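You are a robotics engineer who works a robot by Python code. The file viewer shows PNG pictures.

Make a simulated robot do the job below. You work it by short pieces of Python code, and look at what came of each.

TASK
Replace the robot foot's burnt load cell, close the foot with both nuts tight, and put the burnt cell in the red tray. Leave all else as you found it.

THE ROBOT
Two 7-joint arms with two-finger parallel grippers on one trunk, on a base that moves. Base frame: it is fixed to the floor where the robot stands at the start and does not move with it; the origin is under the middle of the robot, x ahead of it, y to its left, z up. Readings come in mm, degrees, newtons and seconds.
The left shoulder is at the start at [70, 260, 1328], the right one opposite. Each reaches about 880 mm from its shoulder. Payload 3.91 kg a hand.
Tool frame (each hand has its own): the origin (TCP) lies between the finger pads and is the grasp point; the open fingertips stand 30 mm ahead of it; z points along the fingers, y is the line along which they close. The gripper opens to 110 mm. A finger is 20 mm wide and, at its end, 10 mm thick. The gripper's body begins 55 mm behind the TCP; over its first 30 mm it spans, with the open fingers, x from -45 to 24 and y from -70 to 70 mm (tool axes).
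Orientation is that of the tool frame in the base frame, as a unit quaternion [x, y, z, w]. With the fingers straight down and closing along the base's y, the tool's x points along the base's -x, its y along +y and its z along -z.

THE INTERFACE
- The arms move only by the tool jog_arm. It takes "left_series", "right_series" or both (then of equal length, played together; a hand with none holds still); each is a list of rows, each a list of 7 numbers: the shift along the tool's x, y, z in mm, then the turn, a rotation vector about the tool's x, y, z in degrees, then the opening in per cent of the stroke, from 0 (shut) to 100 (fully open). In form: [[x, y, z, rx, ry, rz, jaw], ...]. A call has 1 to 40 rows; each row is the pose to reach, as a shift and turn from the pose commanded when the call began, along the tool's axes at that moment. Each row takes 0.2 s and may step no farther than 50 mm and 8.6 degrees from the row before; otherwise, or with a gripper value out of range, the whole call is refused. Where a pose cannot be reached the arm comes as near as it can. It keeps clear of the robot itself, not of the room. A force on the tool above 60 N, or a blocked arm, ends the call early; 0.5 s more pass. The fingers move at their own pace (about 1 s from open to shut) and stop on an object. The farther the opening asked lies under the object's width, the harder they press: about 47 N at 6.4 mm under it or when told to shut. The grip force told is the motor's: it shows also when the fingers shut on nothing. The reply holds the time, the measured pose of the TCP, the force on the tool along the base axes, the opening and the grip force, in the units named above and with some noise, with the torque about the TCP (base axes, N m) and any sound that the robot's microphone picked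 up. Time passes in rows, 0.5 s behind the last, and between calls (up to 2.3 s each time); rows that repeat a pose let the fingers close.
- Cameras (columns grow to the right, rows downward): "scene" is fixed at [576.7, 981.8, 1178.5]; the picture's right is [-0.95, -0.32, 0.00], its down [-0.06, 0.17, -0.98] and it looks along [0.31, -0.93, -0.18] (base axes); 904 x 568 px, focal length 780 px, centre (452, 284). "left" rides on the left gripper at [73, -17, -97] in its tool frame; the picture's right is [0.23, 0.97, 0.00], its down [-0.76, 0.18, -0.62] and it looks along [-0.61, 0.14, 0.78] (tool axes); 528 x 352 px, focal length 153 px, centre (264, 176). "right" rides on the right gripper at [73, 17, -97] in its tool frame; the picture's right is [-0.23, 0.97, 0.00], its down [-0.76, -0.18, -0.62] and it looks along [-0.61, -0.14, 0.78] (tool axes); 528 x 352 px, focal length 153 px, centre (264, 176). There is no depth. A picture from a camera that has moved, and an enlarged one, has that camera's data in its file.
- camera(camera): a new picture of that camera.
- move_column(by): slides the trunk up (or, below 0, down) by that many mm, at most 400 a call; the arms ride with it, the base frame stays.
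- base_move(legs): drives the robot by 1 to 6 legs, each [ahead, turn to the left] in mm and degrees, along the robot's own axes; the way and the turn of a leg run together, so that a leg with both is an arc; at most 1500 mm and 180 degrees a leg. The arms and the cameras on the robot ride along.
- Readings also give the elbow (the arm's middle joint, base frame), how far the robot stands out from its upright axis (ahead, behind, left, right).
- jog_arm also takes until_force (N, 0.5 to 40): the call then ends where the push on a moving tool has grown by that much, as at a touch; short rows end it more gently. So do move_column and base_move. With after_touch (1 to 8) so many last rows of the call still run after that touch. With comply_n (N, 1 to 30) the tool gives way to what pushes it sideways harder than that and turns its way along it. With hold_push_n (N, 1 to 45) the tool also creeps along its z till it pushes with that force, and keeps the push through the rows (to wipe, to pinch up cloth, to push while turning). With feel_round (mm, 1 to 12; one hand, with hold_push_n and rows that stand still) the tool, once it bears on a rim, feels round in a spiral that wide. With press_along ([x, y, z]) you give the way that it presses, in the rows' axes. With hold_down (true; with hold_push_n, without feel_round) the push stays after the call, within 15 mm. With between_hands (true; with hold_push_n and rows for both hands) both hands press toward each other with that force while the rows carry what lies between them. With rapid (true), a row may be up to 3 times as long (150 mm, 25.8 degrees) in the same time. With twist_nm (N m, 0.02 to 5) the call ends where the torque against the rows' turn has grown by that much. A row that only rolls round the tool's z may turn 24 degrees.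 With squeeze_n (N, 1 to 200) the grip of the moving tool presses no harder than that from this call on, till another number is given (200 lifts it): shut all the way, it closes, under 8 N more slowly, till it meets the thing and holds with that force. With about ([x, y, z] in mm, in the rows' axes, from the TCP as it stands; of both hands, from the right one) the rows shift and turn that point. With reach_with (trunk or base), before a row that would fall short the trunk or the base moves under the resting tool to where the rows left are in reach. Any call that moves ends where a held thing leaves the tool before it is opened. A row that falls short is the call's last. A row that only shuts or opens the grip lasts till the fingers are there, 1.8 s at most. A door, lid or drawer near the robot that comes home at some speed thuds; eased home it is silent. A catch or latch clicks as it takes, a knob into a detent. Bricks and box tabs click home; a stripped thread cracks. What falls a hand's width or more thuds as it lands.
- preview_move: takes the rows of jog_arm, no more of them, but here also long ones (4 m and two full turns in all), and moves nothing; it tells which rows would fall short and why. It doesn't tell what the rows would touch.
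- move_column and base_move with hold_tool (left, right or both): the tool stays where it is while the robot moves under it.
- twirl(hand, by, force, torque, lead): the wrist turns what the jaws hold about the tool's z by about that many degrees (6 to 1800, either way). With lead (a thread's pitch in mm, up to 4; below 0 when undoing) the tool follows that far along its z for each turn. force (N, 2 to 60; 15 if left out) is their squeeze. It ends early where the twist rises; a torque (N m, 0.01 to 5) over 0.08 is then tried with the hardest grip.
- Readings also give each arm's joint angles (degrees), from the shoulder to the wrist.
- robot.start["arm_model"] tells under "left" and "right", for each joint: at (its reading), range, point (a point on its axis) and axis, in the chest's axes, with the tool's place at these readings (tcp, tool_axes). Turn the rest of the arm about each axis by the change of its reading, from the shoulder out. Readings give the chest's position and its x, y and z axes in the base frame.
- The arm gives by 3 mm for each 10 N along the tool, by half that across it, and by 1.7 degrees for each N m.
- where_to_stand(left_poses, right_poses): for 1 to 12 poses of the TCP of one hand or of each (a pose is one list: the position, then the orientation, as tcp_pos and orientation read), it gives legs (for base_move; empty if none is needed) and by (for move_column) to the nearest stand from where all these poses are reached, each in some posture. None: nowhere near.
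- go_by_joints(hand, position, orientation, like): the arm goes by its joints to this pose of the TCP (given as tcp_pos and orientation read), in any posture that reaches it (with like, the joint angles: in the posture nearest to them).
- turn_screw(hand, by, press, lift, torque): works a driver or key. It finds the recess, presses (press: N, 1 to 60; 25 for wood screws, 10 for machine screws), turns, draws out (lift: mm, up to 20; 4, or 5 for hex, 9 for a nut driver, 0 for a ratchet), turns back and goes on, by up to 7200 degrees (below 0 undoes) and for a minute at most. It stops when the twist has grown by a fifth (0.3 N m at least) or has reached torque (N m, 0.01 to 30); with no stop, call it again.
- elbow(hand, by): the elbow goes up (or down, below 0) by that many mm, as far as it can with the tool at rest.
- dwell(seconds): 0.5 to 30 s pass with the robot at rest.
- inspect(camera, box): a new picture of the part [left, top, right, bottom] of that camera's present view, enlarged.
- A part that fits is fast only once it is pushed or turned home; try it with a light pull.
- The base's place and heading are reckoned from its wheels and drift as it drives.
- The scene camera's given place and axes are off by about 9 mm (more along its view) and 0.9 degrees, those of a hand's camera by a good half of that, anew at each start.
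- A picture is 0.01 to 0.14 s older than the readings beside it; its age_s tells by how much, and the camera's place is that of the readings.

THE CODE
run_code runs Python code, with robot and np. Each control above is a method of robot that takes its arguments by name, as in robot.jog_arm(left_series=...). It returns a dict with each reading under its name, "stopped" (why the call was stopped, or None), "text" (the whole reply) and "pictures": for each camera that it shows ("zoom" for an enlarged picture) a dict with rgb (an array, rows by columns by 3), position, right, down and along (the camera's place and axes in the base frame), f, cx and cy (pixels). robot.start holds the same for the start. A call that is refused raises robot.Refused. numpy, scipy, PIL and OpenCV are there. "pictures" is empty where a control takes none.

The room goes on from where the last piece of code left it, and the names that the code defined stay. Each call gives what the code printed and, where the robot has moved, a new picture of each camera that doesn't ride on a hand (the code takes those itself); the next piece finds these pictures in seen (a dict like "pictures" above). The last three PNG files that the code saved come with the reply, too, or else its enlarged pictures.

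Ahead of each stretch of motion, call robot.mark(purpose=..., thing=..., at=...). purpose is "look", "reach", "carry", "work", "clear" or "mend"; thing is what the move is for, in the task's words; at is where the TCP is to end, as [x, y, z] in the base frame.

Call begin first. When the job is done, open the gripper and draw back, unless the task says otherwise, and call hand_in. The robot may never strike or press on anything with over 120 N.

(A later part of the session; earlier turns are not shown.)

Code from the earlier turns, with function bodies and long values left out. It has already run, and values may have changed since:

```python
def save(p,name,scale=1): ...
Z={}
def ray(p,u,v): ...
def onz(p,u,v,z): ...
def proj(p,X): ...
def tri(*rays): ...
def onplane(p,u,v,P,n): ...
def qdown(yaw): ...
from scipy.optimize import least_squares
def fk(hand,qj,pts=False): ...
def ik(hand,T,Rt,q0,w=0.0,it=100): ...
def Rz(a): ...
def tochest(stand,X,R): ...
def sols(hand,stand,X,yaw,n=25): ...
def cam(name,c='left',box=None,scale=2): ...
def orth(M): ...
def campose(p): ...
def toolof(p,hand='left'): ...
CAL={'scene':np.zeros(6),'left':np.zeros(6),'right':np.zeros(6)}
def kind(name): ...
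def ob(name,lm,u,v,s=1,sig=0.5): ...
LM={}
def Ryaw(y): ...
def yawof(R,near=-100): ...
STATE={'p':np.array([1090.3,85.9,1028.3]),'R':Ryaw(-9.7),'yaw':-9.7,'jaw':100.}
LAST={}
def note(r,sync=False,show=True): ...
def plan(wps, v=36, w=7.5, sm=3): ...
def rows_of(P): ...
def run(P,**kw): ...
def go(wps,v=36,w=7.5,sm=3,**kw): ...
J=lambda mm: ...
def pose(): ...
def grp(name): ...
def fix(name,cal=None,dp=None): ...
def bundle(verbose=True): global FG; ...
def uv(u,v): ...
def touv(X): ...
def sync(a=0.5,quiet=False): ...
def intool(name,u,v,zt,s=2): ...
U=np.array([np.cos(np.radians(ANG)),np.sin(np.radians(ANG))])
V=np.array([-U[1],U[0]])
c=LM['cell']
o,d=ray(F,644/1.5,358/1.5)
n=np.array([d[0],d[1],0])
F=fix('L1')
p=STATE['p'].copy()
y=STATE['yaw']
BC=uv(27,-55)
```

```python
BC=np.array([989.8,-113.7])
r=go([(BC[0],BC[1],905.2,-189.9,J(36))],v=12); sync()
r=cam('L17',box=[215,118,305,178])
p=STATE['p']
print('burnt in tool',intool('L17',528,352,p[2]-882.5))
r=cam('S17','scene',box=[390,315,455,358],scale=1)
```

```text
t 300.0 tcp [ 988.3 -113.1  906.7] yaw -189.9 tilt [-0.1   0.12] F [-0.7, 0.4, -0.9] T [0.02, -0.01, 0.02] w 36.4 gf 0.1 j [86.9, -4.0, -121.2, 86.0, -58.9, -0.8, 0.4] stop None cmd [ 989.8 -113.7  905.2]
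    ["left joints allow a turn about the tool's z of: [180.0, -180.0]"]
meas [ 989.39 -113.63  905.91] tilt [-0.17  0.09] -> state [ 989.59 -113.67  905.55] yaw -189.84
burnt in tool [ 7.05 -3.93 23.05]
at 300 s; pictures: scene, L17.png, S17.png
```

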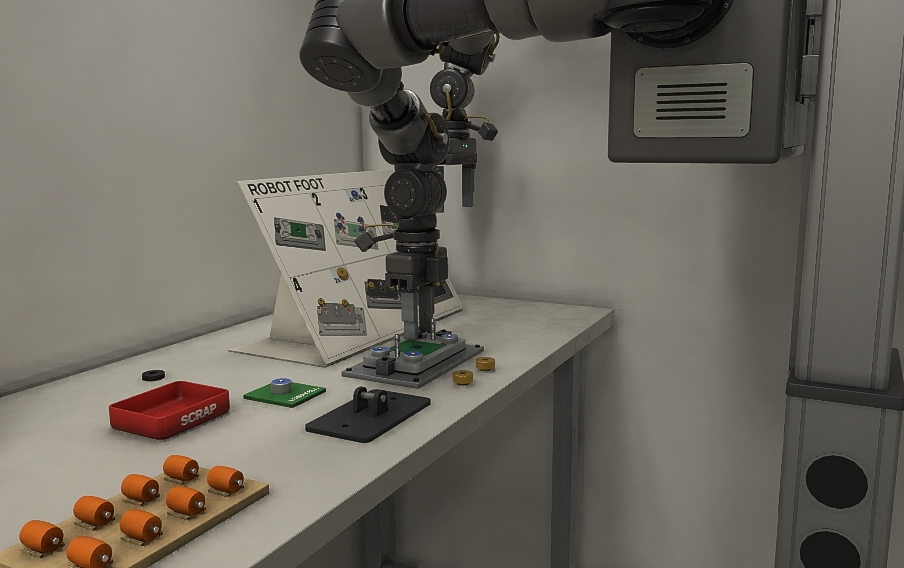

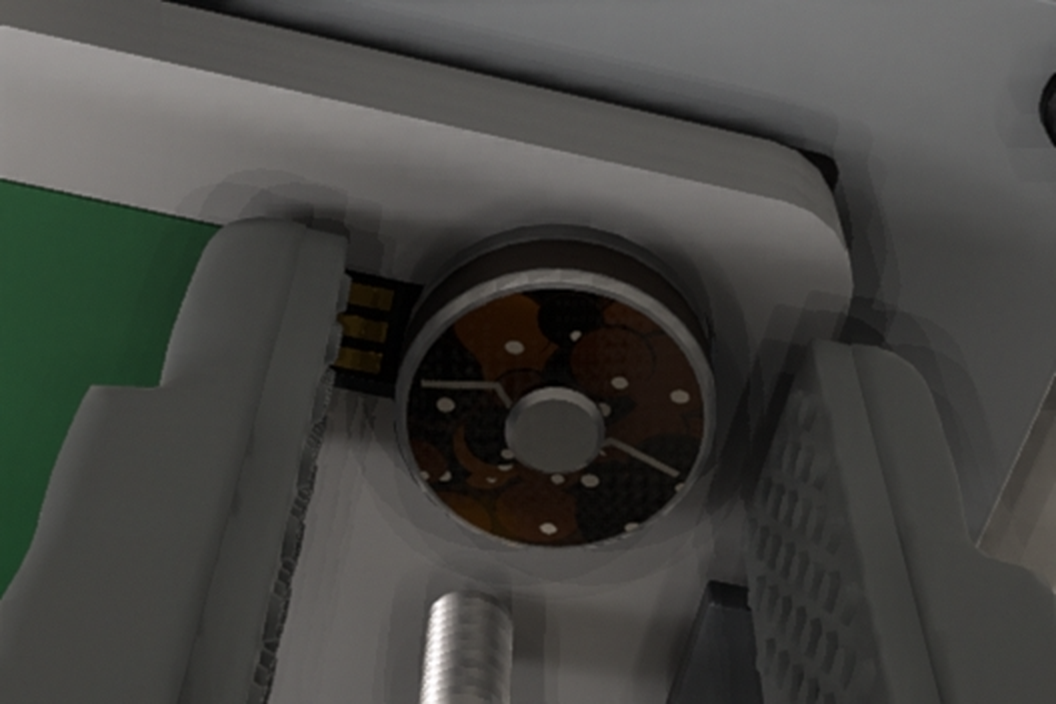

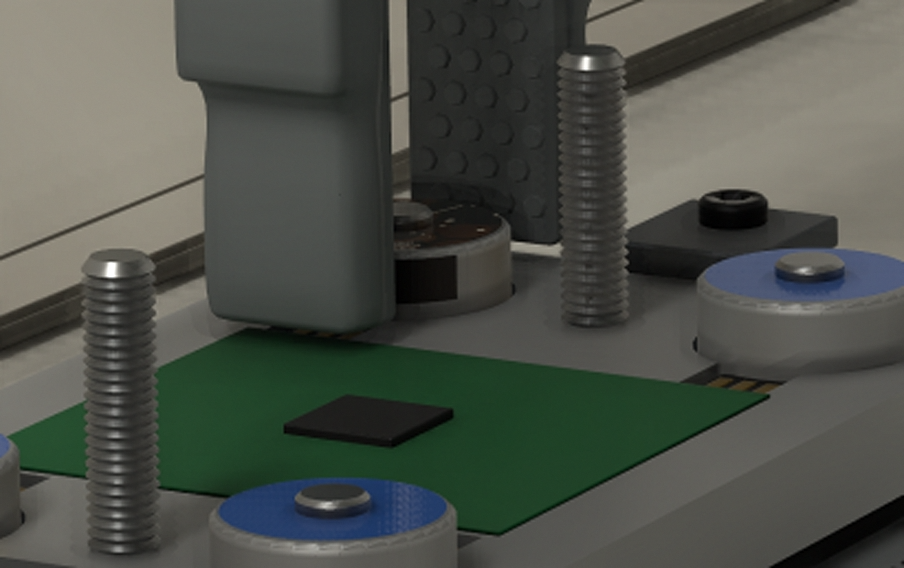

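```python
p=STATE['p'].copy(); y=STATE['yaw']
q=intool('L17',555,433,p[2]-882.5); print('burnt in tool',q)
c=p+STATE['R']@np.array([q[0],q[1],0])*0.8; c[2]=p[2]-1
r=run(np.array([[*c,y,J(32)],[*c,y,0],[*c,y,0]]),squeeze_n=20); sync()
BCpose=STATE['p'].copy()
r=cam('L18',box=[215,118,305,178])
TR=np.array([1167,244.])
robot.mark(purpose='carry',thing='burnt load cell',at=[TR[0],TR[1],892])
p=STATE['p']
if LAST['r']['left_grip_width']>22:
    P=np.array([[p[0],p[1],p[2]+dz,y,0] for dz in (1.5,4,8,13,18)])
    r=run(P,until_force=12); sync()
    r=cam('L19',box=[215,118,305,178])
    r=cam('S19','scene',box=[390,310,455,353],scale=1)
```

```text
burnt in tool [ 0.41 -0.27 23.05]
t 301.3 tcp [ 989.7 -113.6  905.8] yaw -189.9 tilt [-0.26 -0.32] F [-0.6, 0.2, 0.8] T [0.0, 0.03, 0.0] w 24.8 gf 17.9 j [87.1, -4.1, -122.3, 86.0, -57.5, -0.6, 0.5] stop None cmd [ 989.96 -113.51  904.55]
    ['left_mean force: [0.11, 0.39, 0.74]', 'right_mean force: [-0.14, 0.03, 0.05]', "left joints allow a turn about the tool's z of: [180.0, -180.0]"]
meas [ 990.47 -114.06  905.79] tilt [-0.23 -0.27] -> state [ 990.21 -113.79  905.17] yaw -189.82
t 302.7 tcp [ 990.2 -113.8  922.7] yaw -189.9 tilt [-0.26 -0.32] F [-0.9, -0.8, -0.5] T [0.0, -0.01, -0.04] w 24.8 gf 18.1 j [89.0, -3.4, -120.9, 88.1, -58.7, 0.0, 1.7] stop None cmd [ 990.21 -113.79  923.17]
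    ["left joints allow a turn about the tool's z of: [180.0, -180.0]"]
meas [ 990.37 -113.8   922.31] tilt [-0.2  -0.37] -> state [ 990.29 -113.79  922.74] yaw -189.83
at 303 s; pictures: scene, L18.png, L19.png, S19.png
```

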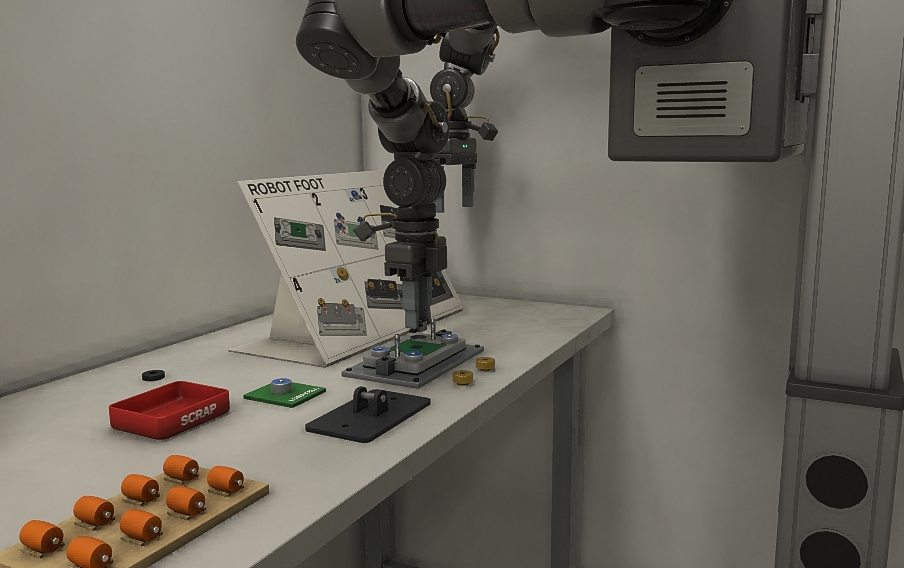

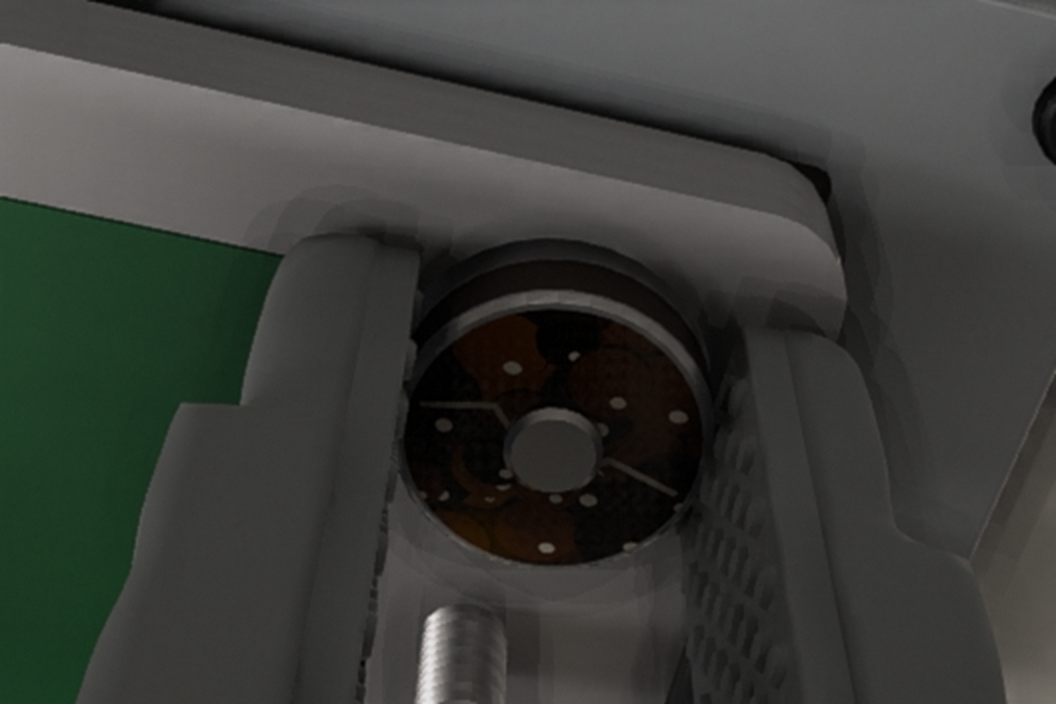

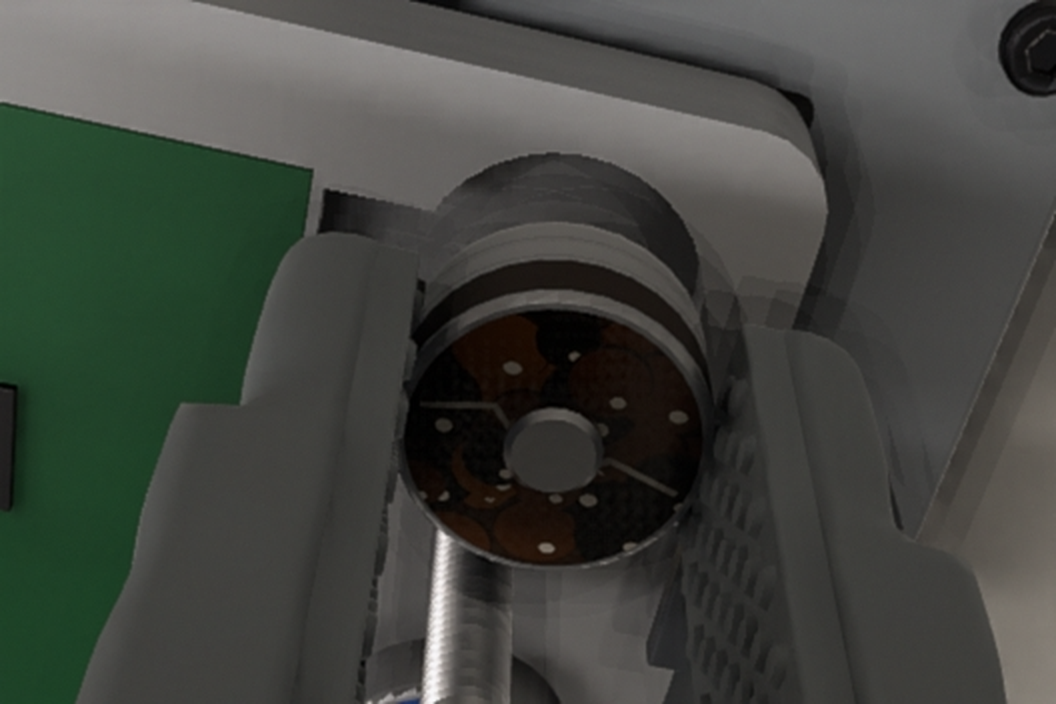

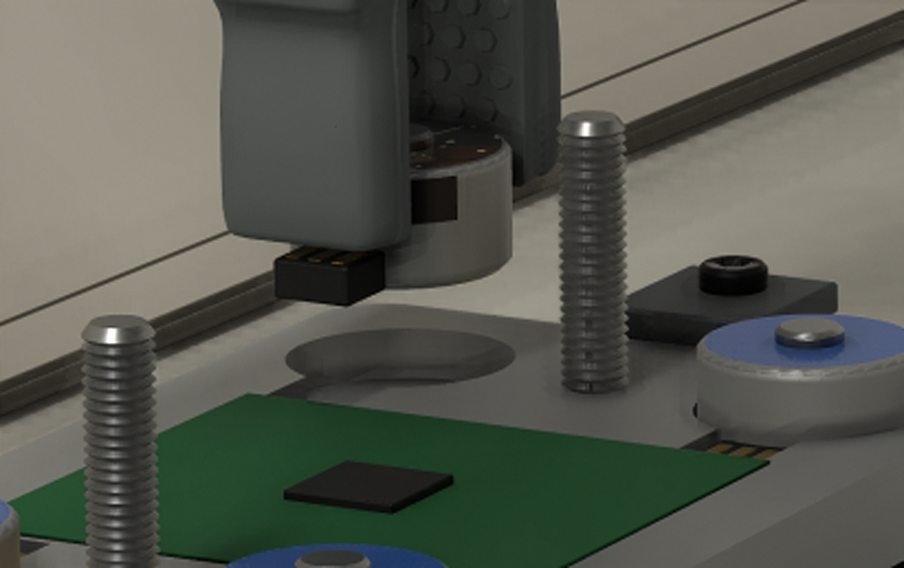

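```python
print('card corner',touv(onz(fix('L1foot'),440,294,853)),'other card',onz(fix('L1'),404,189,853),'tray',touv(TR))
r=go([(*uv(33,-54),955,-190,0,18),(*uv(48,170),958,-215,0),(TR[0]-8,TR[1]-10,945,-245,0),(TR[0],TR[1],899,-250,0,20)])
if r:
    sync()
    P=np.array([[TR[0],TR[1],z,-250,0] for z in (896.5,894,892,890,888,886,884.5)])
    r=run(P,until_force=3); sync()
    r=cam('L20')
    r=cam('S20','scene',box=[100,350,240,440],scale=1)
```

```text
card corner [105.84  77.08] other card [1257.91  448.34  853.  ] tray [140.06 328.78]
t 306.8 tcp [1169.1  244.9  900.6] yaw -250.0 tilt [0.48 0.08] F [0.2, -0.2, 0.4] T [0.01, -0.01, 0.02] w 24.8 gf 18.5 j [86.9, 34.4, -125.8, 68.7, -53.4, 10.0, -111.7] stop None cmd [1167.  244.  899.]
    ["left joints allow a turn about the tool's z of: [70.0, -300.0]"]
meas [1169.11  244.98  899.83] tilt [0.5 0.1] -> state [1168.05  244.49  899.42] yaw -250.01
t 308.5 tcp [1167.8  243.1  890.4] yaw -250.0 tilt [-0.13 -0.19] F [0.5, 0.9, 0.0] T [-0.01, -0.02, 0.04] w 24.8 gf 18.2 j [85.7, 33.8, -125.9, 67.2, -52.8, 10.6, -112.2] stop stopped in row 6 (left hand): the force on the tool changed by as much as was asked; the commanded pose now lies on the row's line, as far along as the tool got cmd [1167.8  243.1  890.4]
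    ["left joints allow a turn about the tool's z of: [70.0, -310.0]", "stopped in row 6 (left hand): the force on the tool changed by as much as was asked; the commanded pose now lies on the row's line, as far along as the tool got"]
meas [1168.19  243.12  890.45] tilt [-0.07 -0.09] -> state [1167.99  243.11  890.43] yaw -250.02
at 308 s; pictures: scene, L20.png, S20.png
```

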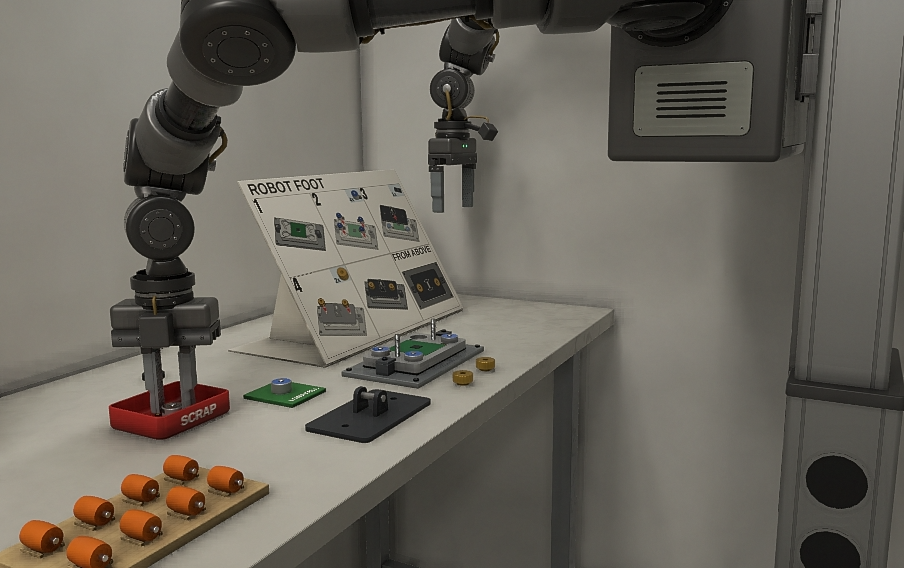

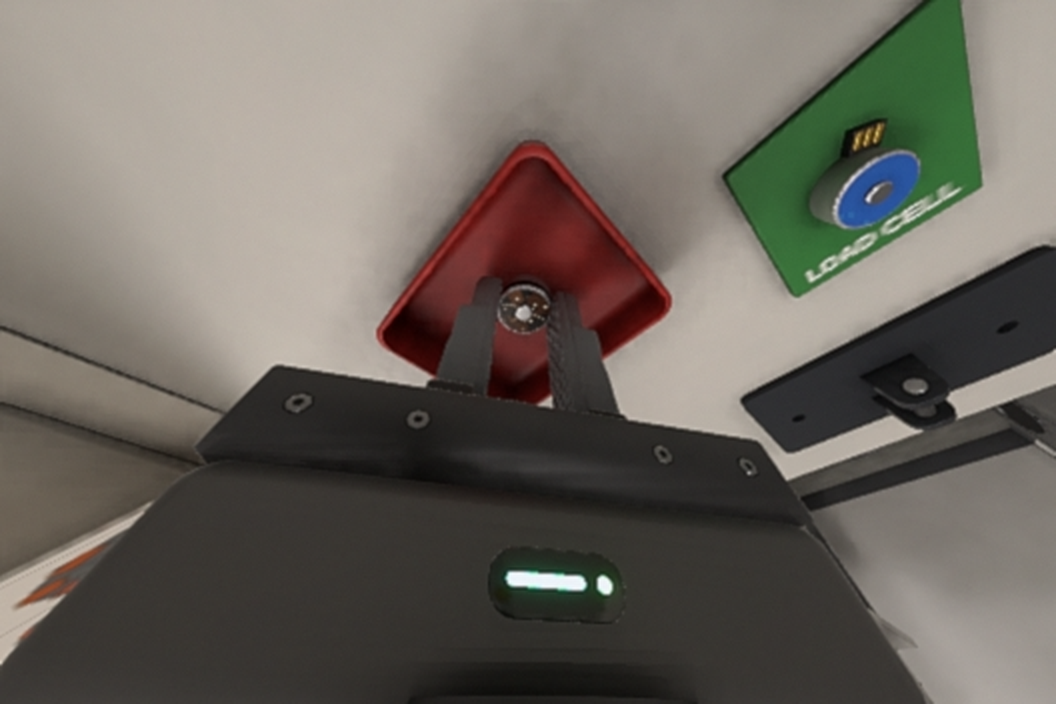

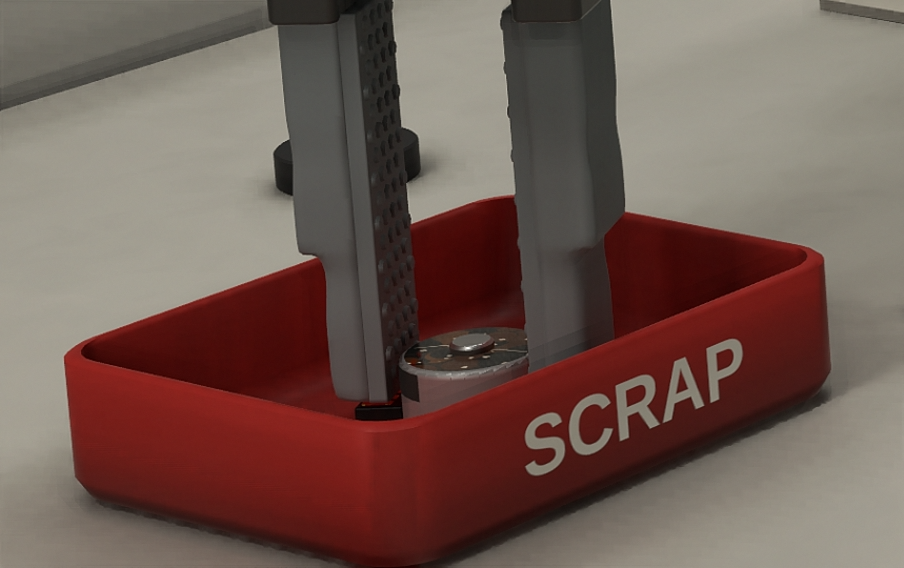

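```python
r=cam('L20c',box=[390,55,480,115])
p=STATE['p'].copy(); y=STATE['yaw']
robot.mark(purpose='clear',thing='burnt load cell',at=[p[0],p[1],925])
r=run(np.array([[*p,y,J(37)]]))
SC=LM['cell'][:2].copy()
robot.mark(purpose='reach',thing='new load cell',at=[SC[0],SC[1],892])
r=go([(p[0],p[1],928,y,J(37),20),(SC[0]+15,SC[1]+22,930,-298,J(38)),(SC[0],SC[1],918,-307,J(38),20)])
sync()
r=cam('L21',box=[215,108,305,168])
r=cam('S21','scene',box=[240,355,330,412],scale=1)
```

```text
t 309.2 tcp [1167.7  242.8  890.1] yaw -250.0 tilt [-0.31  0.36] F [0.0, -0.7, 0.4] T [-0.02, -0.02, -0.02] w 36.8 gf 0.0 j [85.7, 33.4, -126.0, 67.0, -53.2, 10.6, -112.0] stop None cmd [1167.99  243.11  890.43]
    ["left joints allow a turn about the tool's z of: [70.0, -310.0]"]
t 311.9 tcp [1087.   130.5  918.4] yaw -307.3 tilt [-0.15  0.05] F [-0.1, -0.6, -0.7] T [-0.01, 0.0, 0.0] w 36.8 gf 0.0 j [91.7, 28.3, -127.4, 92.4, -53.5, 0.2, -144.0] stop None cmd [1089.25  130.94  918.  ]
    ["left joints allow a turn about the tool's z of: [30.0, -320.0]"]
meas [1088.3   130.35  917.27] tilt [-0.14  0.07] -> state [1088.78  130.65  917.63] yaw -307.10
at 312 s; pictures: scene, L20c.png, L21.png, S21.png
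```

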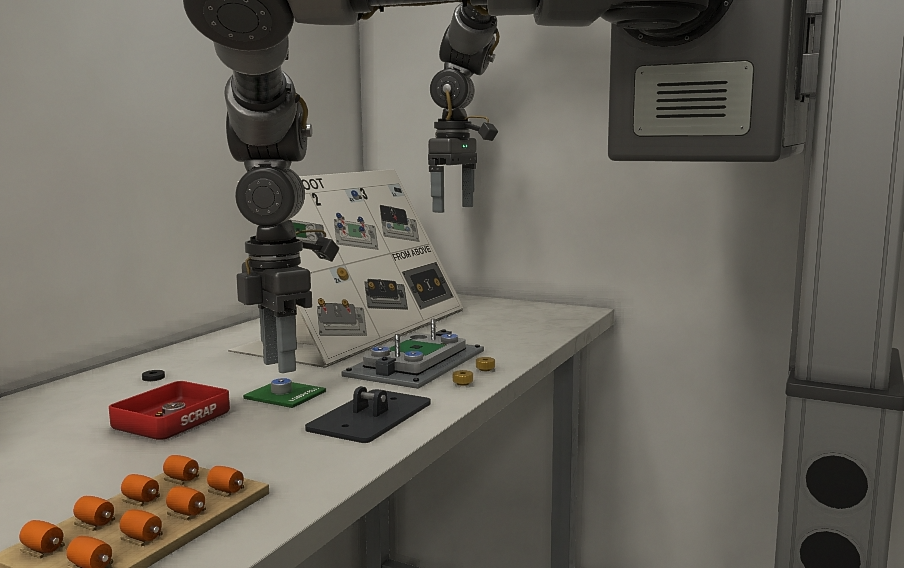

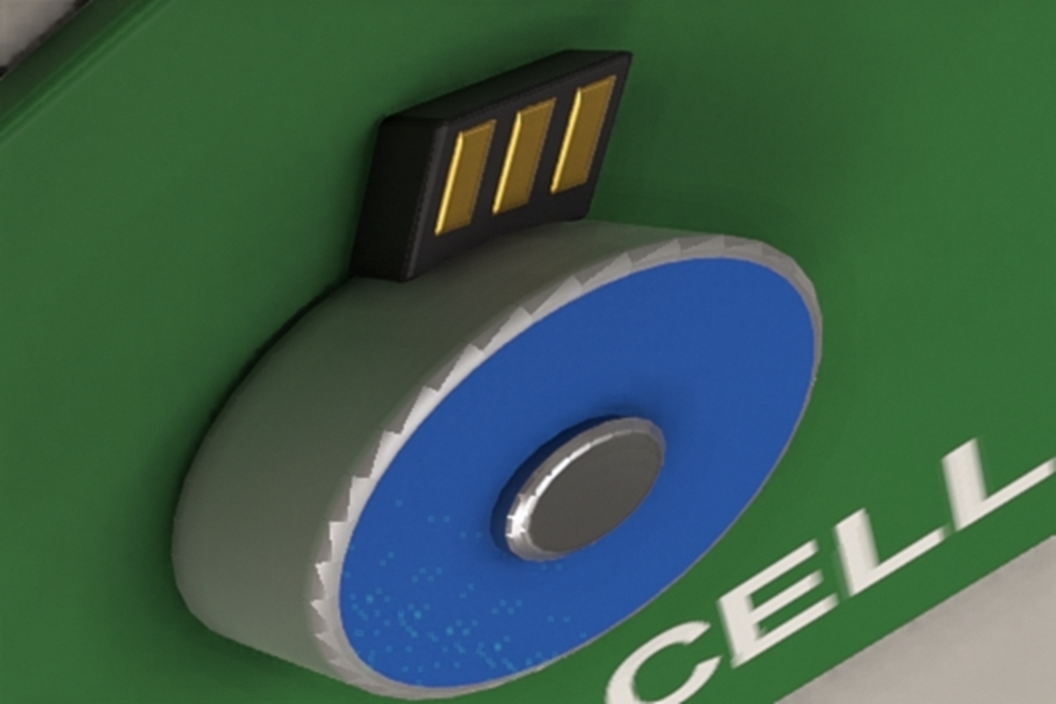

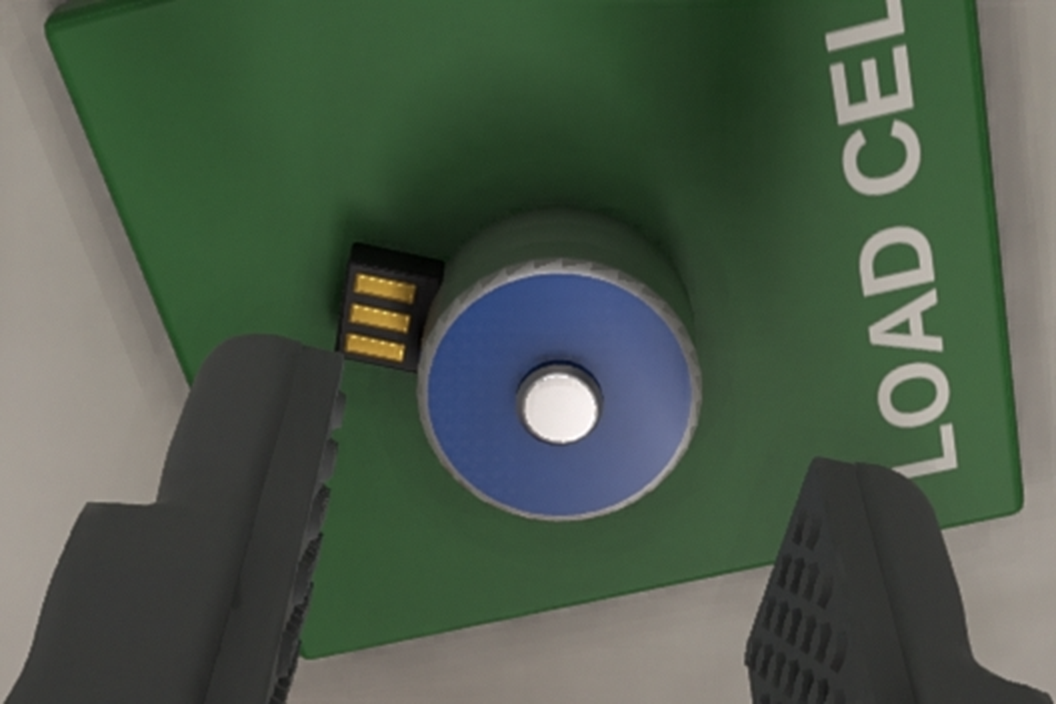

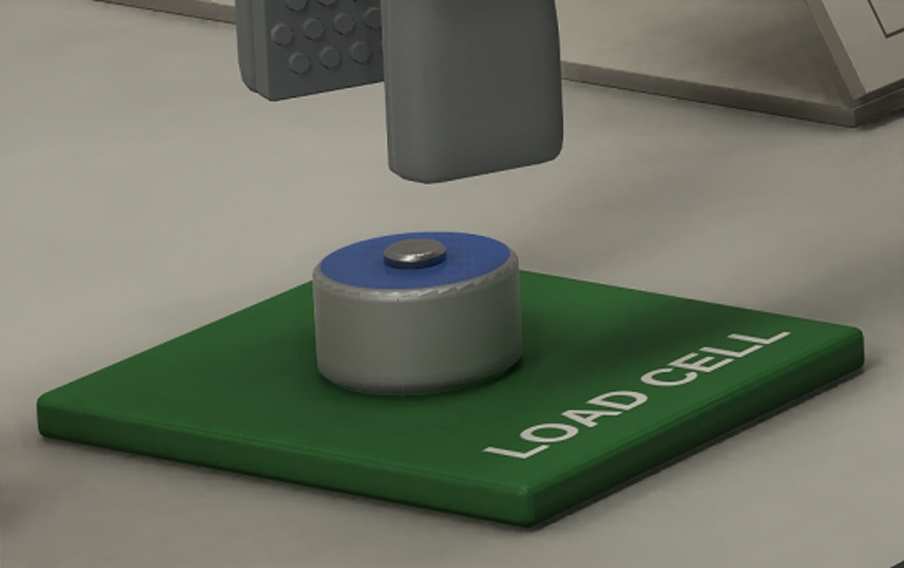

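```python
from scipy import ndimage as ndi
def gold(name,roi,th=25):
    im=Z[name]['rgb'].astype(float); m=(im[...,0]-im[...,2]>th)&(im[...,0]>im[...,1])
    M=np.zeros_like(m); x0,y0,x1,y1=[int(a/2) for a in roi]; M[y0:y1,x0:x1]=m[y0:y1,x0:x1]
    lab,n=ndi.label(M); sz=ndi.sum(M,lab,range(1,n+1)); idx=np.argsort(-sz)[:3]+1
    return [np.argwhere(lab==i)[:,::-1]+0.5 for i in idx]
ob('L21','cell',560,407,2,.3); ob('S21','cell',415,248,1,.3); ob('L20c','cell',596,497,2,.3)
ob('L21','padFL',1021,511,2,.6)
g21=gold('L21',(335,260,430,375)); g20=gold('L20c',(425,65,625,245)); g1=gold('L1cell',(400,495,490,580)); g16=gold('L16',(335,230,405,310))
def mid(g):
    c=np.array([a.mean(0) for a in g]); return c[np.argmin(np.linalg.norm(c-c.mean(0),axis=1))]
ob('L21','tab',*mid(g21),1,.3); ob('L20c','tab',*mid(g20),1,.3); ob('L1cell','tab',*mid(g1),1,.5)
bundle(False); print(LM['cell'],LM['tab'],CAL)
d=LM['tab']-LM['cell']; print(d,np.degrees(np.arctan2(d[1],d[0])))
for nm,g,zc,cpx in [('L21',g21,LM['cell'][2],(560,407)),('L20c',g20,LM['cell'][2],(596,497)),('L1cell',g1,LM['cell'][2],(541,465)),('L16',g16,882.5,(499,335))]:
    F=fix(nm); zt=zc+d[2]
    pts=[np.array([onz(F,u,v,zt)[:2] for u,v in a]) for a in g]
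    c=np.array([a.mean(0) for a in pts]); cc=onz(F,cpx[0]/2,cpx[1]/2,zc)[:2]; m=c.mean(0)-cc
    w_,v_=np.linalg.eigh(np.cov(c.T)); row=v_[:,1]
    own=[np.linalg.eigh(np.cov(a.T))[1][:,1] for a in pts]
    print(nm,'radial',np.degrees(np.arctan2(m[1],m[0])),np.linalg.norm(m),'row',np.degrees(np.arctan(-row[0]/row[1])),'own',[round(np.degrees(np.arctan(o[1]/o[0])),1) for o in own], 'camyaw',yawof(toolof(Z[nm])[1],-250))
print('cell in tool',intool('L21',560,407,STATE['p'][2]-LM['cell'][2]))
```

```text
[1088.61  130.04  870.03] [1102.75  119.8   858.91] {'scene': array([-6.56,  1.44,  2.94, -0.31,  0.64,  0.46]), 'left': array([ 1.19,  2.77, -3.47, -0.23,  0.08, -0.05]), 'right': array([0., 0., 0., 0., 0., 0.])}
[ 14.14 -10.24 -11.12] -35.92345487830755
L21 radial -35.82978490408598 17.287625785318046 row -36.07964819663289 own [np.float64(-35.9), np.float64(-36.4), np.float64(-36.8)] camyaw -307.1270418615096
L20c radial -35.566981953456185 17.70179851688126 row -36.04094860875073 own [np.float64(-35.7), np.float64(-36.1), np.float64(-35.8)] camyaw -249.95004192865213
L1cell radial -35.017281783535964 17.396474503959176 row -35.60795106576172 own [np.float64(-36.6), np.float64(-36.6), np.float64(-36.7)] camyaw -369.70986772911584
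L16 radial 80.83042096376472 17.581250645716693 row 80.61793267555439 own [np.float64(80.7), np.float64(81.0), np.float64(80.6)] camyaw -189.7495682824922
cell in tool [ 0.81 -0.04 47.6 ]
at 312 s; pictures: none, as the robot has not moved
```

```python
SC=np.array([1088.4,130.0])
r=go([(SC[0],SC[1],892.4,-306.0,J(36))],v=10); sync()
r=cam('L22',box=[215,118,305,178])
```

```text
t 313.4 tcp [1088.2  130.6  894.2] yaw -305.7 tilt [0.05 0.15] F [1.2, 0.0, -0.1] T [-0.01, 0.0, 0.0] w 36.8 gf 0.0 j [88.7, 27.5, -127.6, 89.6, -51.9, -1.0, -143.9] stop None cmd [1088.4  130.   892.4]
    ["left joints allow a turn about the tool's z of: [30.0, -330.0]"]
meas [1088.37  130.34  893.62] tilt [0.07 0.2 ] -> state [1088.39  130.17  893.01] yaw -305.88
at 313 s; pictures: scene, L22.png
```

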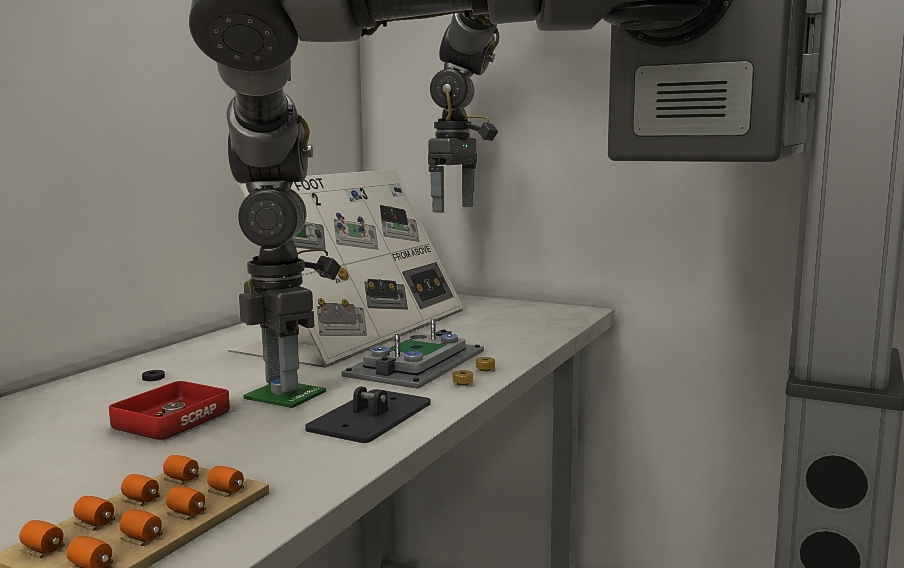

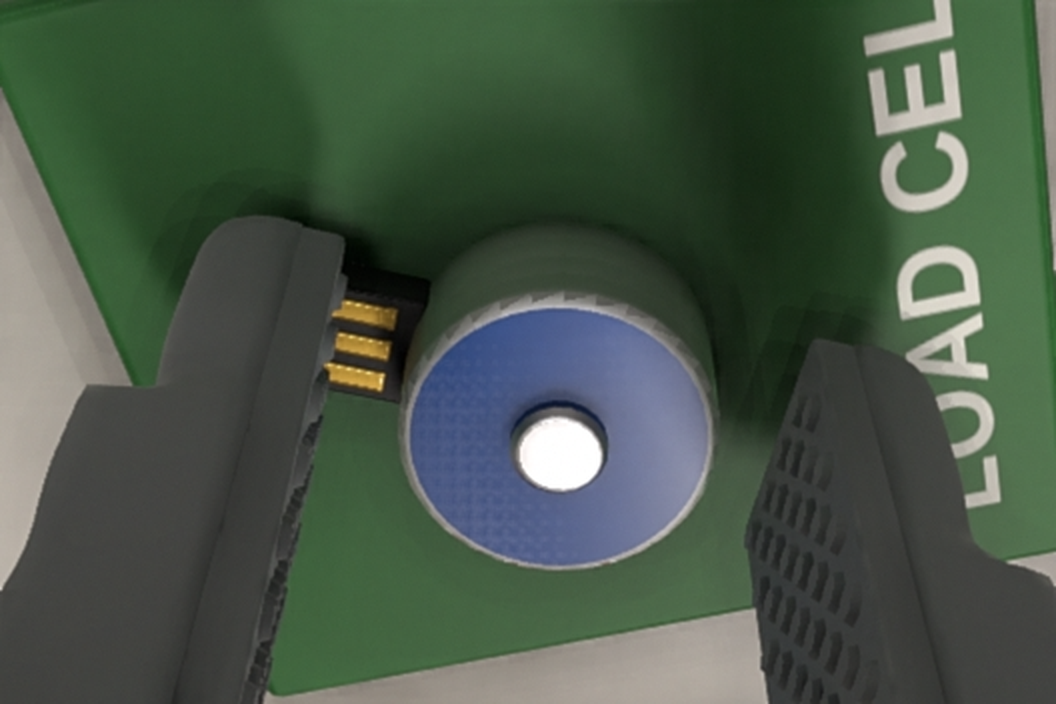

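```python
p=STATE['p'].copy(); y=STATE['yaw']
r=run(np.array([[p[0],p[1],p[2]-0.3,y,0]]*2),squeeze_n=20)
r=cam('L23',box=[215,118,305,178])
robot.mark(purpose='carry',thing='new load cell',at=[BCpose[0],BCpose[1],905])
if 22<LAST['r']['left_grip_width']<27:
    r=go([(p[0],p[1],915,y,0,18),(*uv(55,150),958,-265,0),(*uv(33,-40),956,-195,0),(990.0,-113.8,945,-189.9,0,18),(990.0,-113.8,923,-189.9,0,12)])
    sync()
    r=cam('L24',box=[215,118,305,178])
    r=cam('S24','scene',box=[390,310,455,353],scale=1)
```

```text
t 314.2 tcp [1086.6  128.8  893.1] yaw -305.7 tilt [0.05 0.15] F [0.4, 0.3, 0.3] T [-0.02, -0.04, 0.01] w 25.7 gf 3.5 j [88.5, 27.4, -127.6, 89.5, -51.8, -1.1, -143.9] stop None cmd [1088.39  130.17  892.71]
    ["left joints allow a turn about the tool's z of: [30.0, -330.0]"]
t 318.7 tcp [ 988.4 -114.1  921.3] yaw -189.9 tilt [ 0.33 -0.14] F [-0.2, -0.1, -0.9] T [0.01, 0.0, -0.01] w 24.6 gf 17.6 j [82.5, -0.6, -108.9, 86.6, -70.8, -6.8, -2.8] stop None cmd [ 990.  -113.8  923. ]
    ["left joints allow a turn about the tool's z of: [180.0, -180.0]"]
meas [ 988.79 -113.57  921.82] tilt [ 0.35 -0.1 ] -> state [ 989.4  -113.68  922.41] yaw -189.88
at 319 s; pictures: scene, L23.png, L24.png, S24.png
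```

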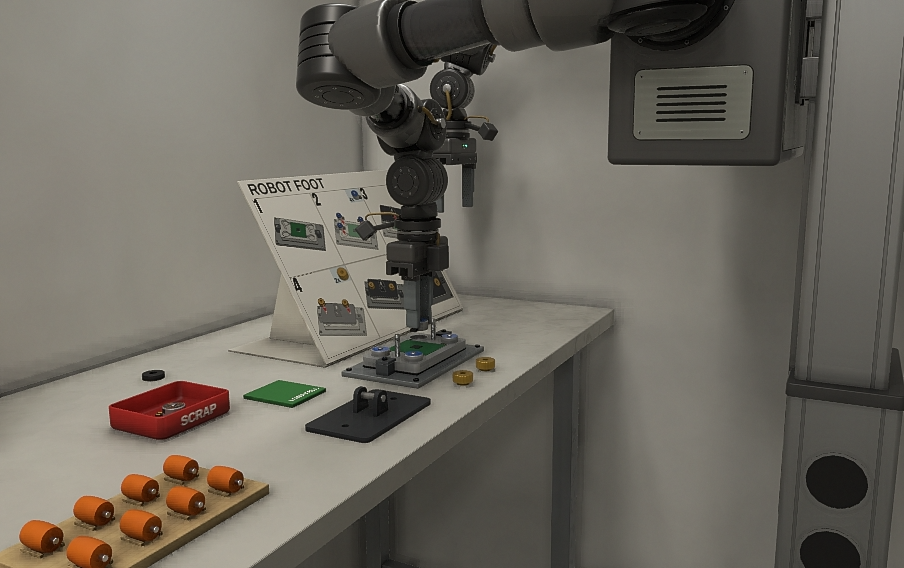

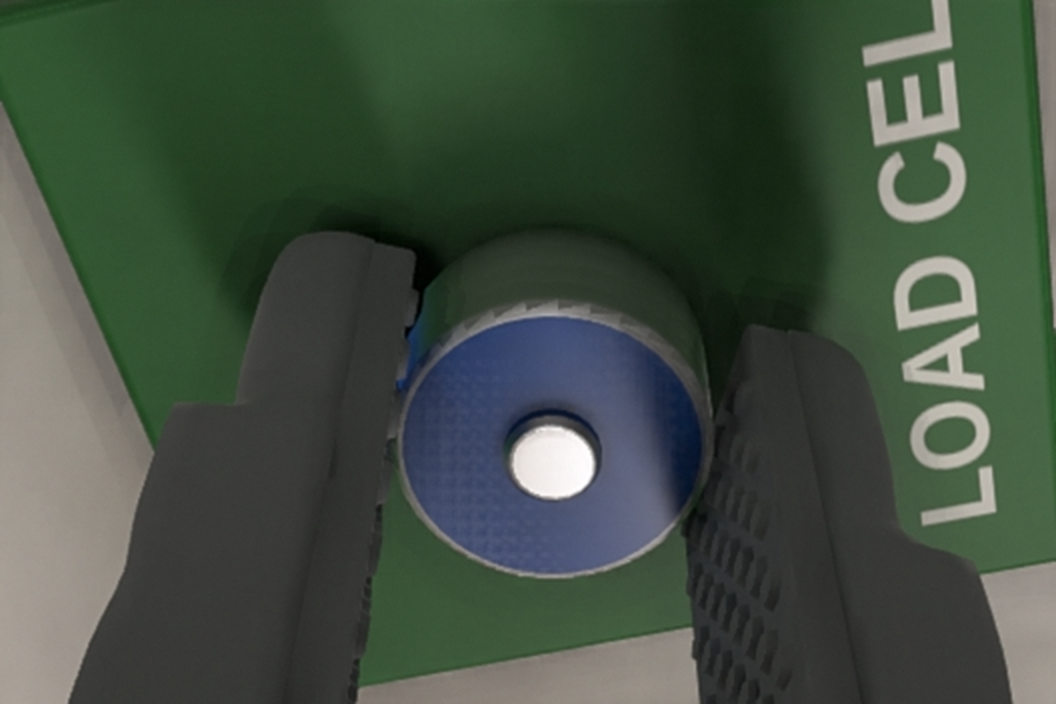

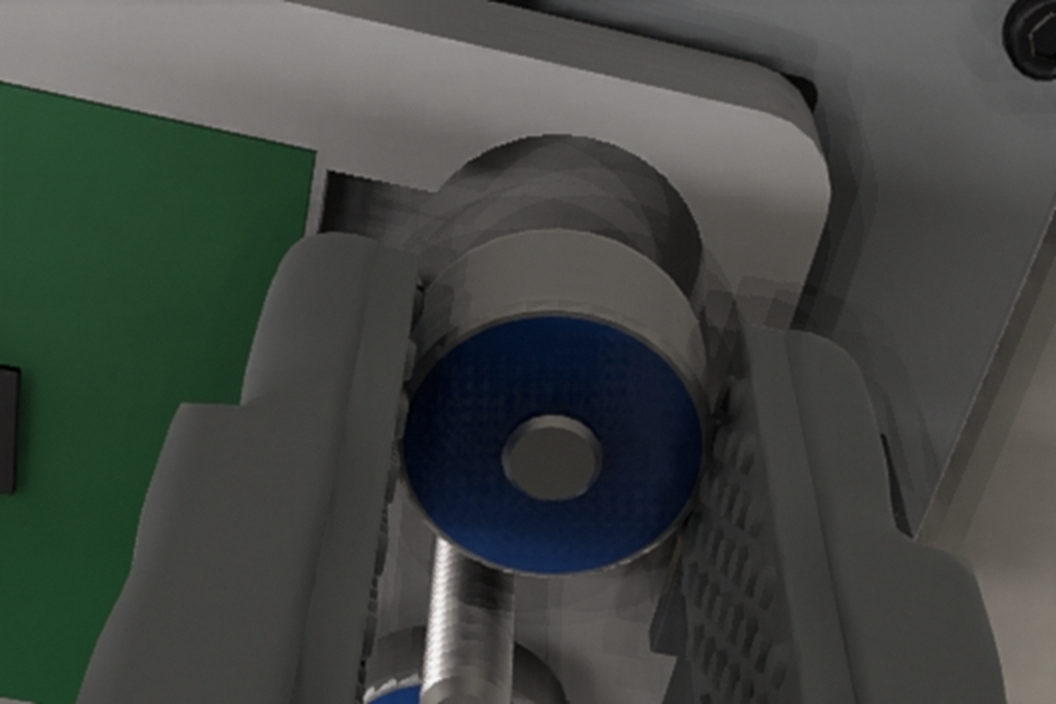

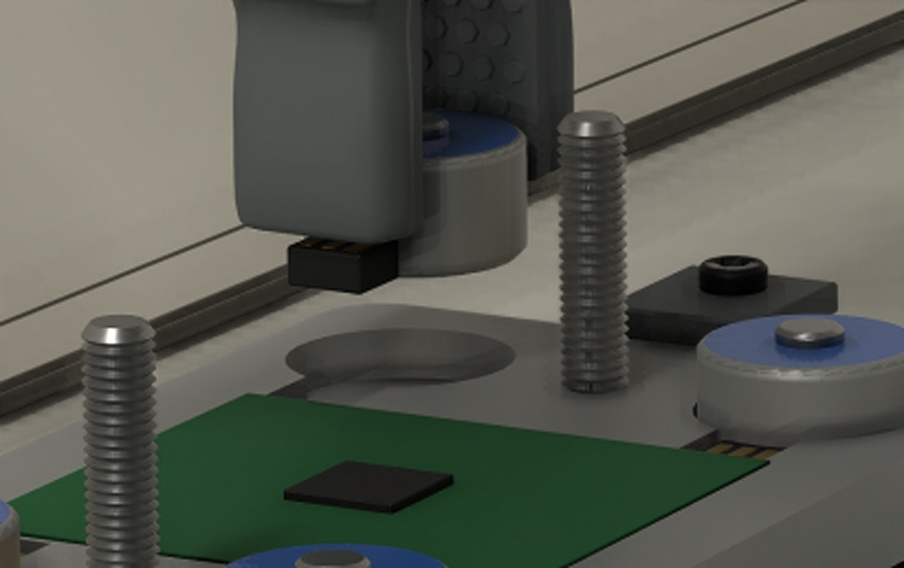

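```python
def circ(P):
    P=np.array(P)[:,:2]; s=least_squares(lambda x:np.linalg.norm(P-x[:2],axis=1)-x[2],[*P.mean(0),13]); return s.x
def toolpt(name,u,v,zw,ztool):
    # world-aligned offset from the TCP of a pixel on the level zw
    t,R=toolof(Z[name]); o,d=ray(fix(name,dp={}),u/2,v/2); o=o-t; return o+d*((zw-ztool)-o[2])/d[2]
for nm,zt,corner,slot,cpx,zc in [('L19',922.4,(312,169),(325,188),(553,454),22.9),('L24',923.3,(316,151),(329,170),(552,461),22.5)]:
    t,R=toolof(Z[nm]); cell=R@(intool(nm,*cpx,zc)+[0,0,15.8])
    a=toolpt(nm,*corner,873.3,zt); b=toolpt(nm,*slot,872.8,zt)
    print(nm,t,'cell',intool(nm,*cpx,zc),cell,'pcb-cell',(a-cell)[:2]@U,(a-cell)[:2]@V,'slot-cell',(b-cell)[:2]@U,(b-cell)[:2]@V)
print('ref pcb-pocket',touv(LM['pcbBR'])-touv(LM['burnt']))
nm='L24';t,R=toolof(Z[nm]); cell=R@(intool(nm,552,461,22.5)+[0,0,15.8])
c=circ([toolpt(nm,u,v,872.8,923.3) for u,v in [(440,190),(470,160),(510,141),(560,134),(610,142),(655,167),(686,205),(702,250)]]); print(c,(c[:2]-cell[:2])@U,(c[:2]-cell[:2])@V)
nm='L19';t,R=toolof(Z[nm]); cell=R@(intool(nm,553,454,22.9)+[0,0,15.8])
c=circ([toolpt(nm,u,v,872.8,922.4) for u,v in [(436,209),(466,179),(506,160),(556,153),(606,161),(651,186),(682,223),(698,268)]]); print(c,(c[:2]-cell[:2])@U,(c[:2]-cell[:2])@V)
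```

```text
L19 [ 990.54 -113.79  921.91] cell [-1.43  0.02 22.9 ] [ -1.51  -0.06 -38.7 ] pcb-cell 7.847693253310044 23.58115046806762 slot-cell 6.140505519634736 22.236729732118185
L24 [ 989.18 -113.04  922.33] cell [-1.85  0.04 22.5 ] [ -1.59   0.25 -38.31] pcb-cell 9.603583011439554 23.61189518791169 slot-cell 7.924419113253412 22.270923597614754
ref pcb-pocket [ 6.93 23.27]
[ 1.24  0.01 13.32] 2.8280963668251915 0.2557314732167808
[-0.52 -0.02 13.31] 0.9633700575108581 0.20881264247847636
at 319 s; pictures: none, as the robot has not moved
```

```python
p=STATE['p'].copy(); q=p[:2]+2.1*U+0.1*V
def runrel(P,**kw):
    # keep the present orientation; P: rows of (x,y,z,jaw)
    R0=STATE['R']; rows=[[*np.round(R0.T@(np.array(a[:3])-STATE['p']),3).tolist(),0,0,0,float(a[3])] for a in P]
    r=robot.jog_arm(left_series=rows,**kw); STATE['p']=np.array(P[-1][:3],float); STATE['jaw']=float(P[-1][3])
    return note(r,sync=r['stopped'] is not None)
r=runrel([(*(p[:2]+0.7*(q-p[:2])),p[2]-3,0),(*q,p[2]-6.5,0),(*q,p[2]-9,0)]); sync(0.3)
r=cam('L25',box=[215,118,305,178])
r=cam('S25','scene',box=[400,320,440,345],scale=1)
```

```text
t 319.8 tcp [ 991.4 -113.6  913.8] yaw -189.9 tilt [ 0.46 -0.04] F [0.0, 0.6, -0.5] T [-0.06, 0.01, 0.01] w 24.6 gf 17.8 j [81.6, -0.8, -109.5, 85.2, -70.0, -7.1, -4.1] stop None cmd [ 991.48 -113.95  913.41]
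    ["left joints allow a turn about the tool's z of: [180.0, -180.0]"]
meas [ 991.62 -113.58  913.53] tilt [ 0.4  -0.04] -> state [ 991.52 -113.84  913.44] yaw -189.87
at 320 s; pictures: scene, L25.png, S25.png
```

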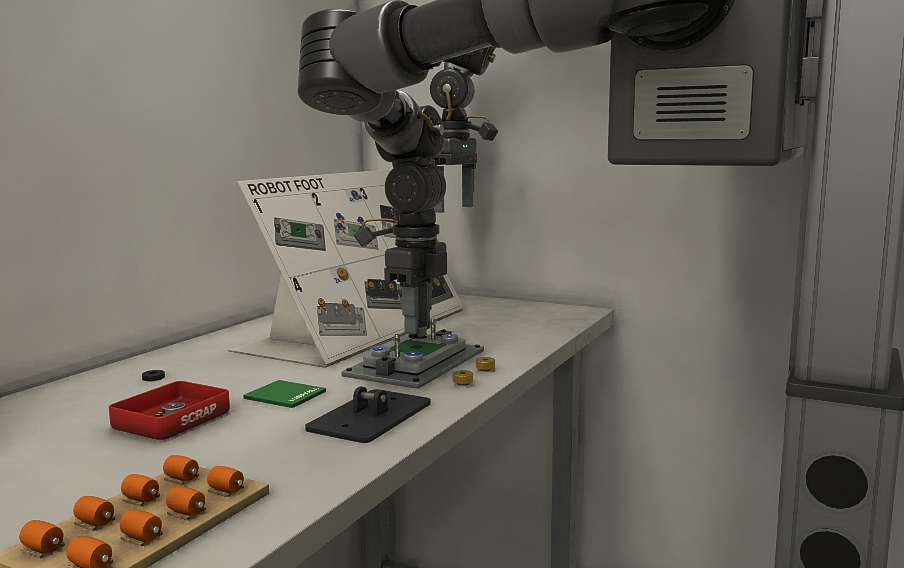

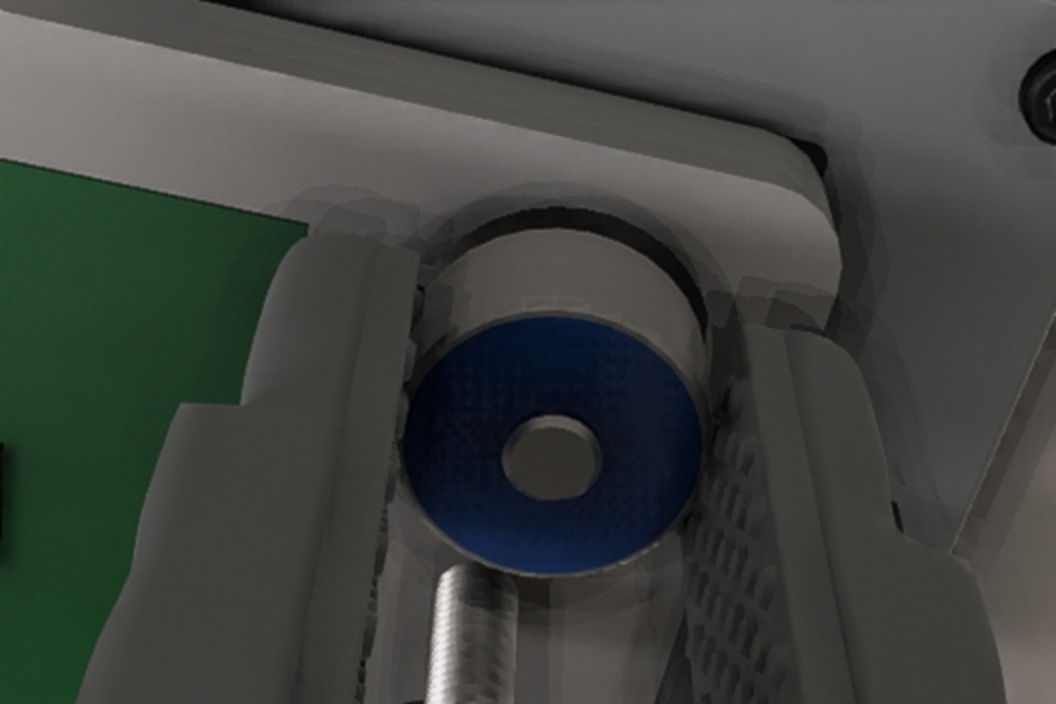

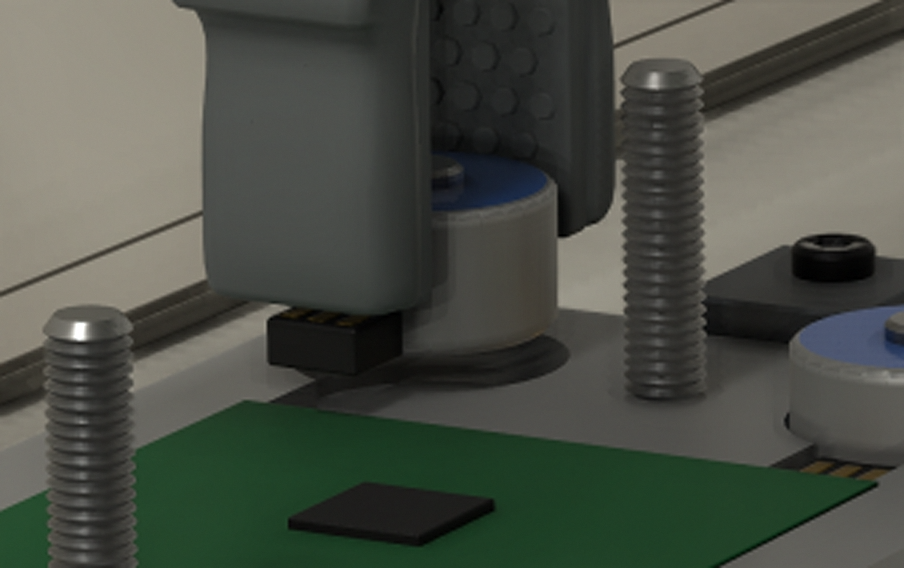

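```python
nm='L25';t,R=toolof(Z[nm]); cell=R@(intool(nm,552,461,22.5)+[0,0,15.8])
for zt in (913.5,914.2,914.9):
    c=circ([toolpt(nm,u,v,872.8,zt) for u,v in [(462,237),(505,214),(556,206),(606,214),(650,238),(685,275),(704,320)]])
    a=toolpt(nm,308,224,873.3,zt)
    print(zt,c[2],(c[:2]-cell[:2])@U,(c[:2]-cell[:2])@V,'pcb',(a-cell)[:2]@U-6.93,(a-cell)[:2]@V-23.3)
F=fix('S25'); pc=np.r_[LM['burnt'][:2],872.8]; o,d=ray(F,*proj(F,pc)); n=np.array([d[0],d[1],0]); rt=np.array([d[1],-d[0],0]);rt/=np.linalg.norm(rt)
for q in [(570,355),(557,322),(557,192)]:
    X=onplane(F,*q,pc,n); print(q,(X-pc)@rt,X[2])
print(rt[:2]@U,rt[:2]@V)
F=fix('S19')
for q in [(515,355),(286,360),(512,262),(511,152)]:
    X=onplane(F,*q,pc,n); print(q,(X-pc)@rt,X[2])
```

```text
913.5 13.182007650413176 0.5097726141266113 -0.11187757609271706 pcb 0.3576198270897324 -0.42288891300295006
914.2 13.246722545266458 0.1477210052614057 -0.1906020611183531 pcb 0.027685936142222367 -0.38863252116971836
914.9 13.3114374942308 -0.21433067107897716 -0.26932653289083097 pcb -0.30224795480522904 -0.35437612933648666
(570, 355) 13.545071211259852 873.3158129699787
(557, 322) 12.332035827191682 876.6138490806527
(557, 192) 12.485287944553559 889.4866638446538
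-0.8638794013352425 -0.5036986995701526
(515, 355) 13.380637044338037 873.4233424438509
(286, 360) -13.31606262366895 873.2951980109237
(512, 262) 13.162362368084061 884.5982686352332
(511, 152) 13.201332253797279 897.7610993942111
at 320 s; pictures: none, as the robot has not moved
```

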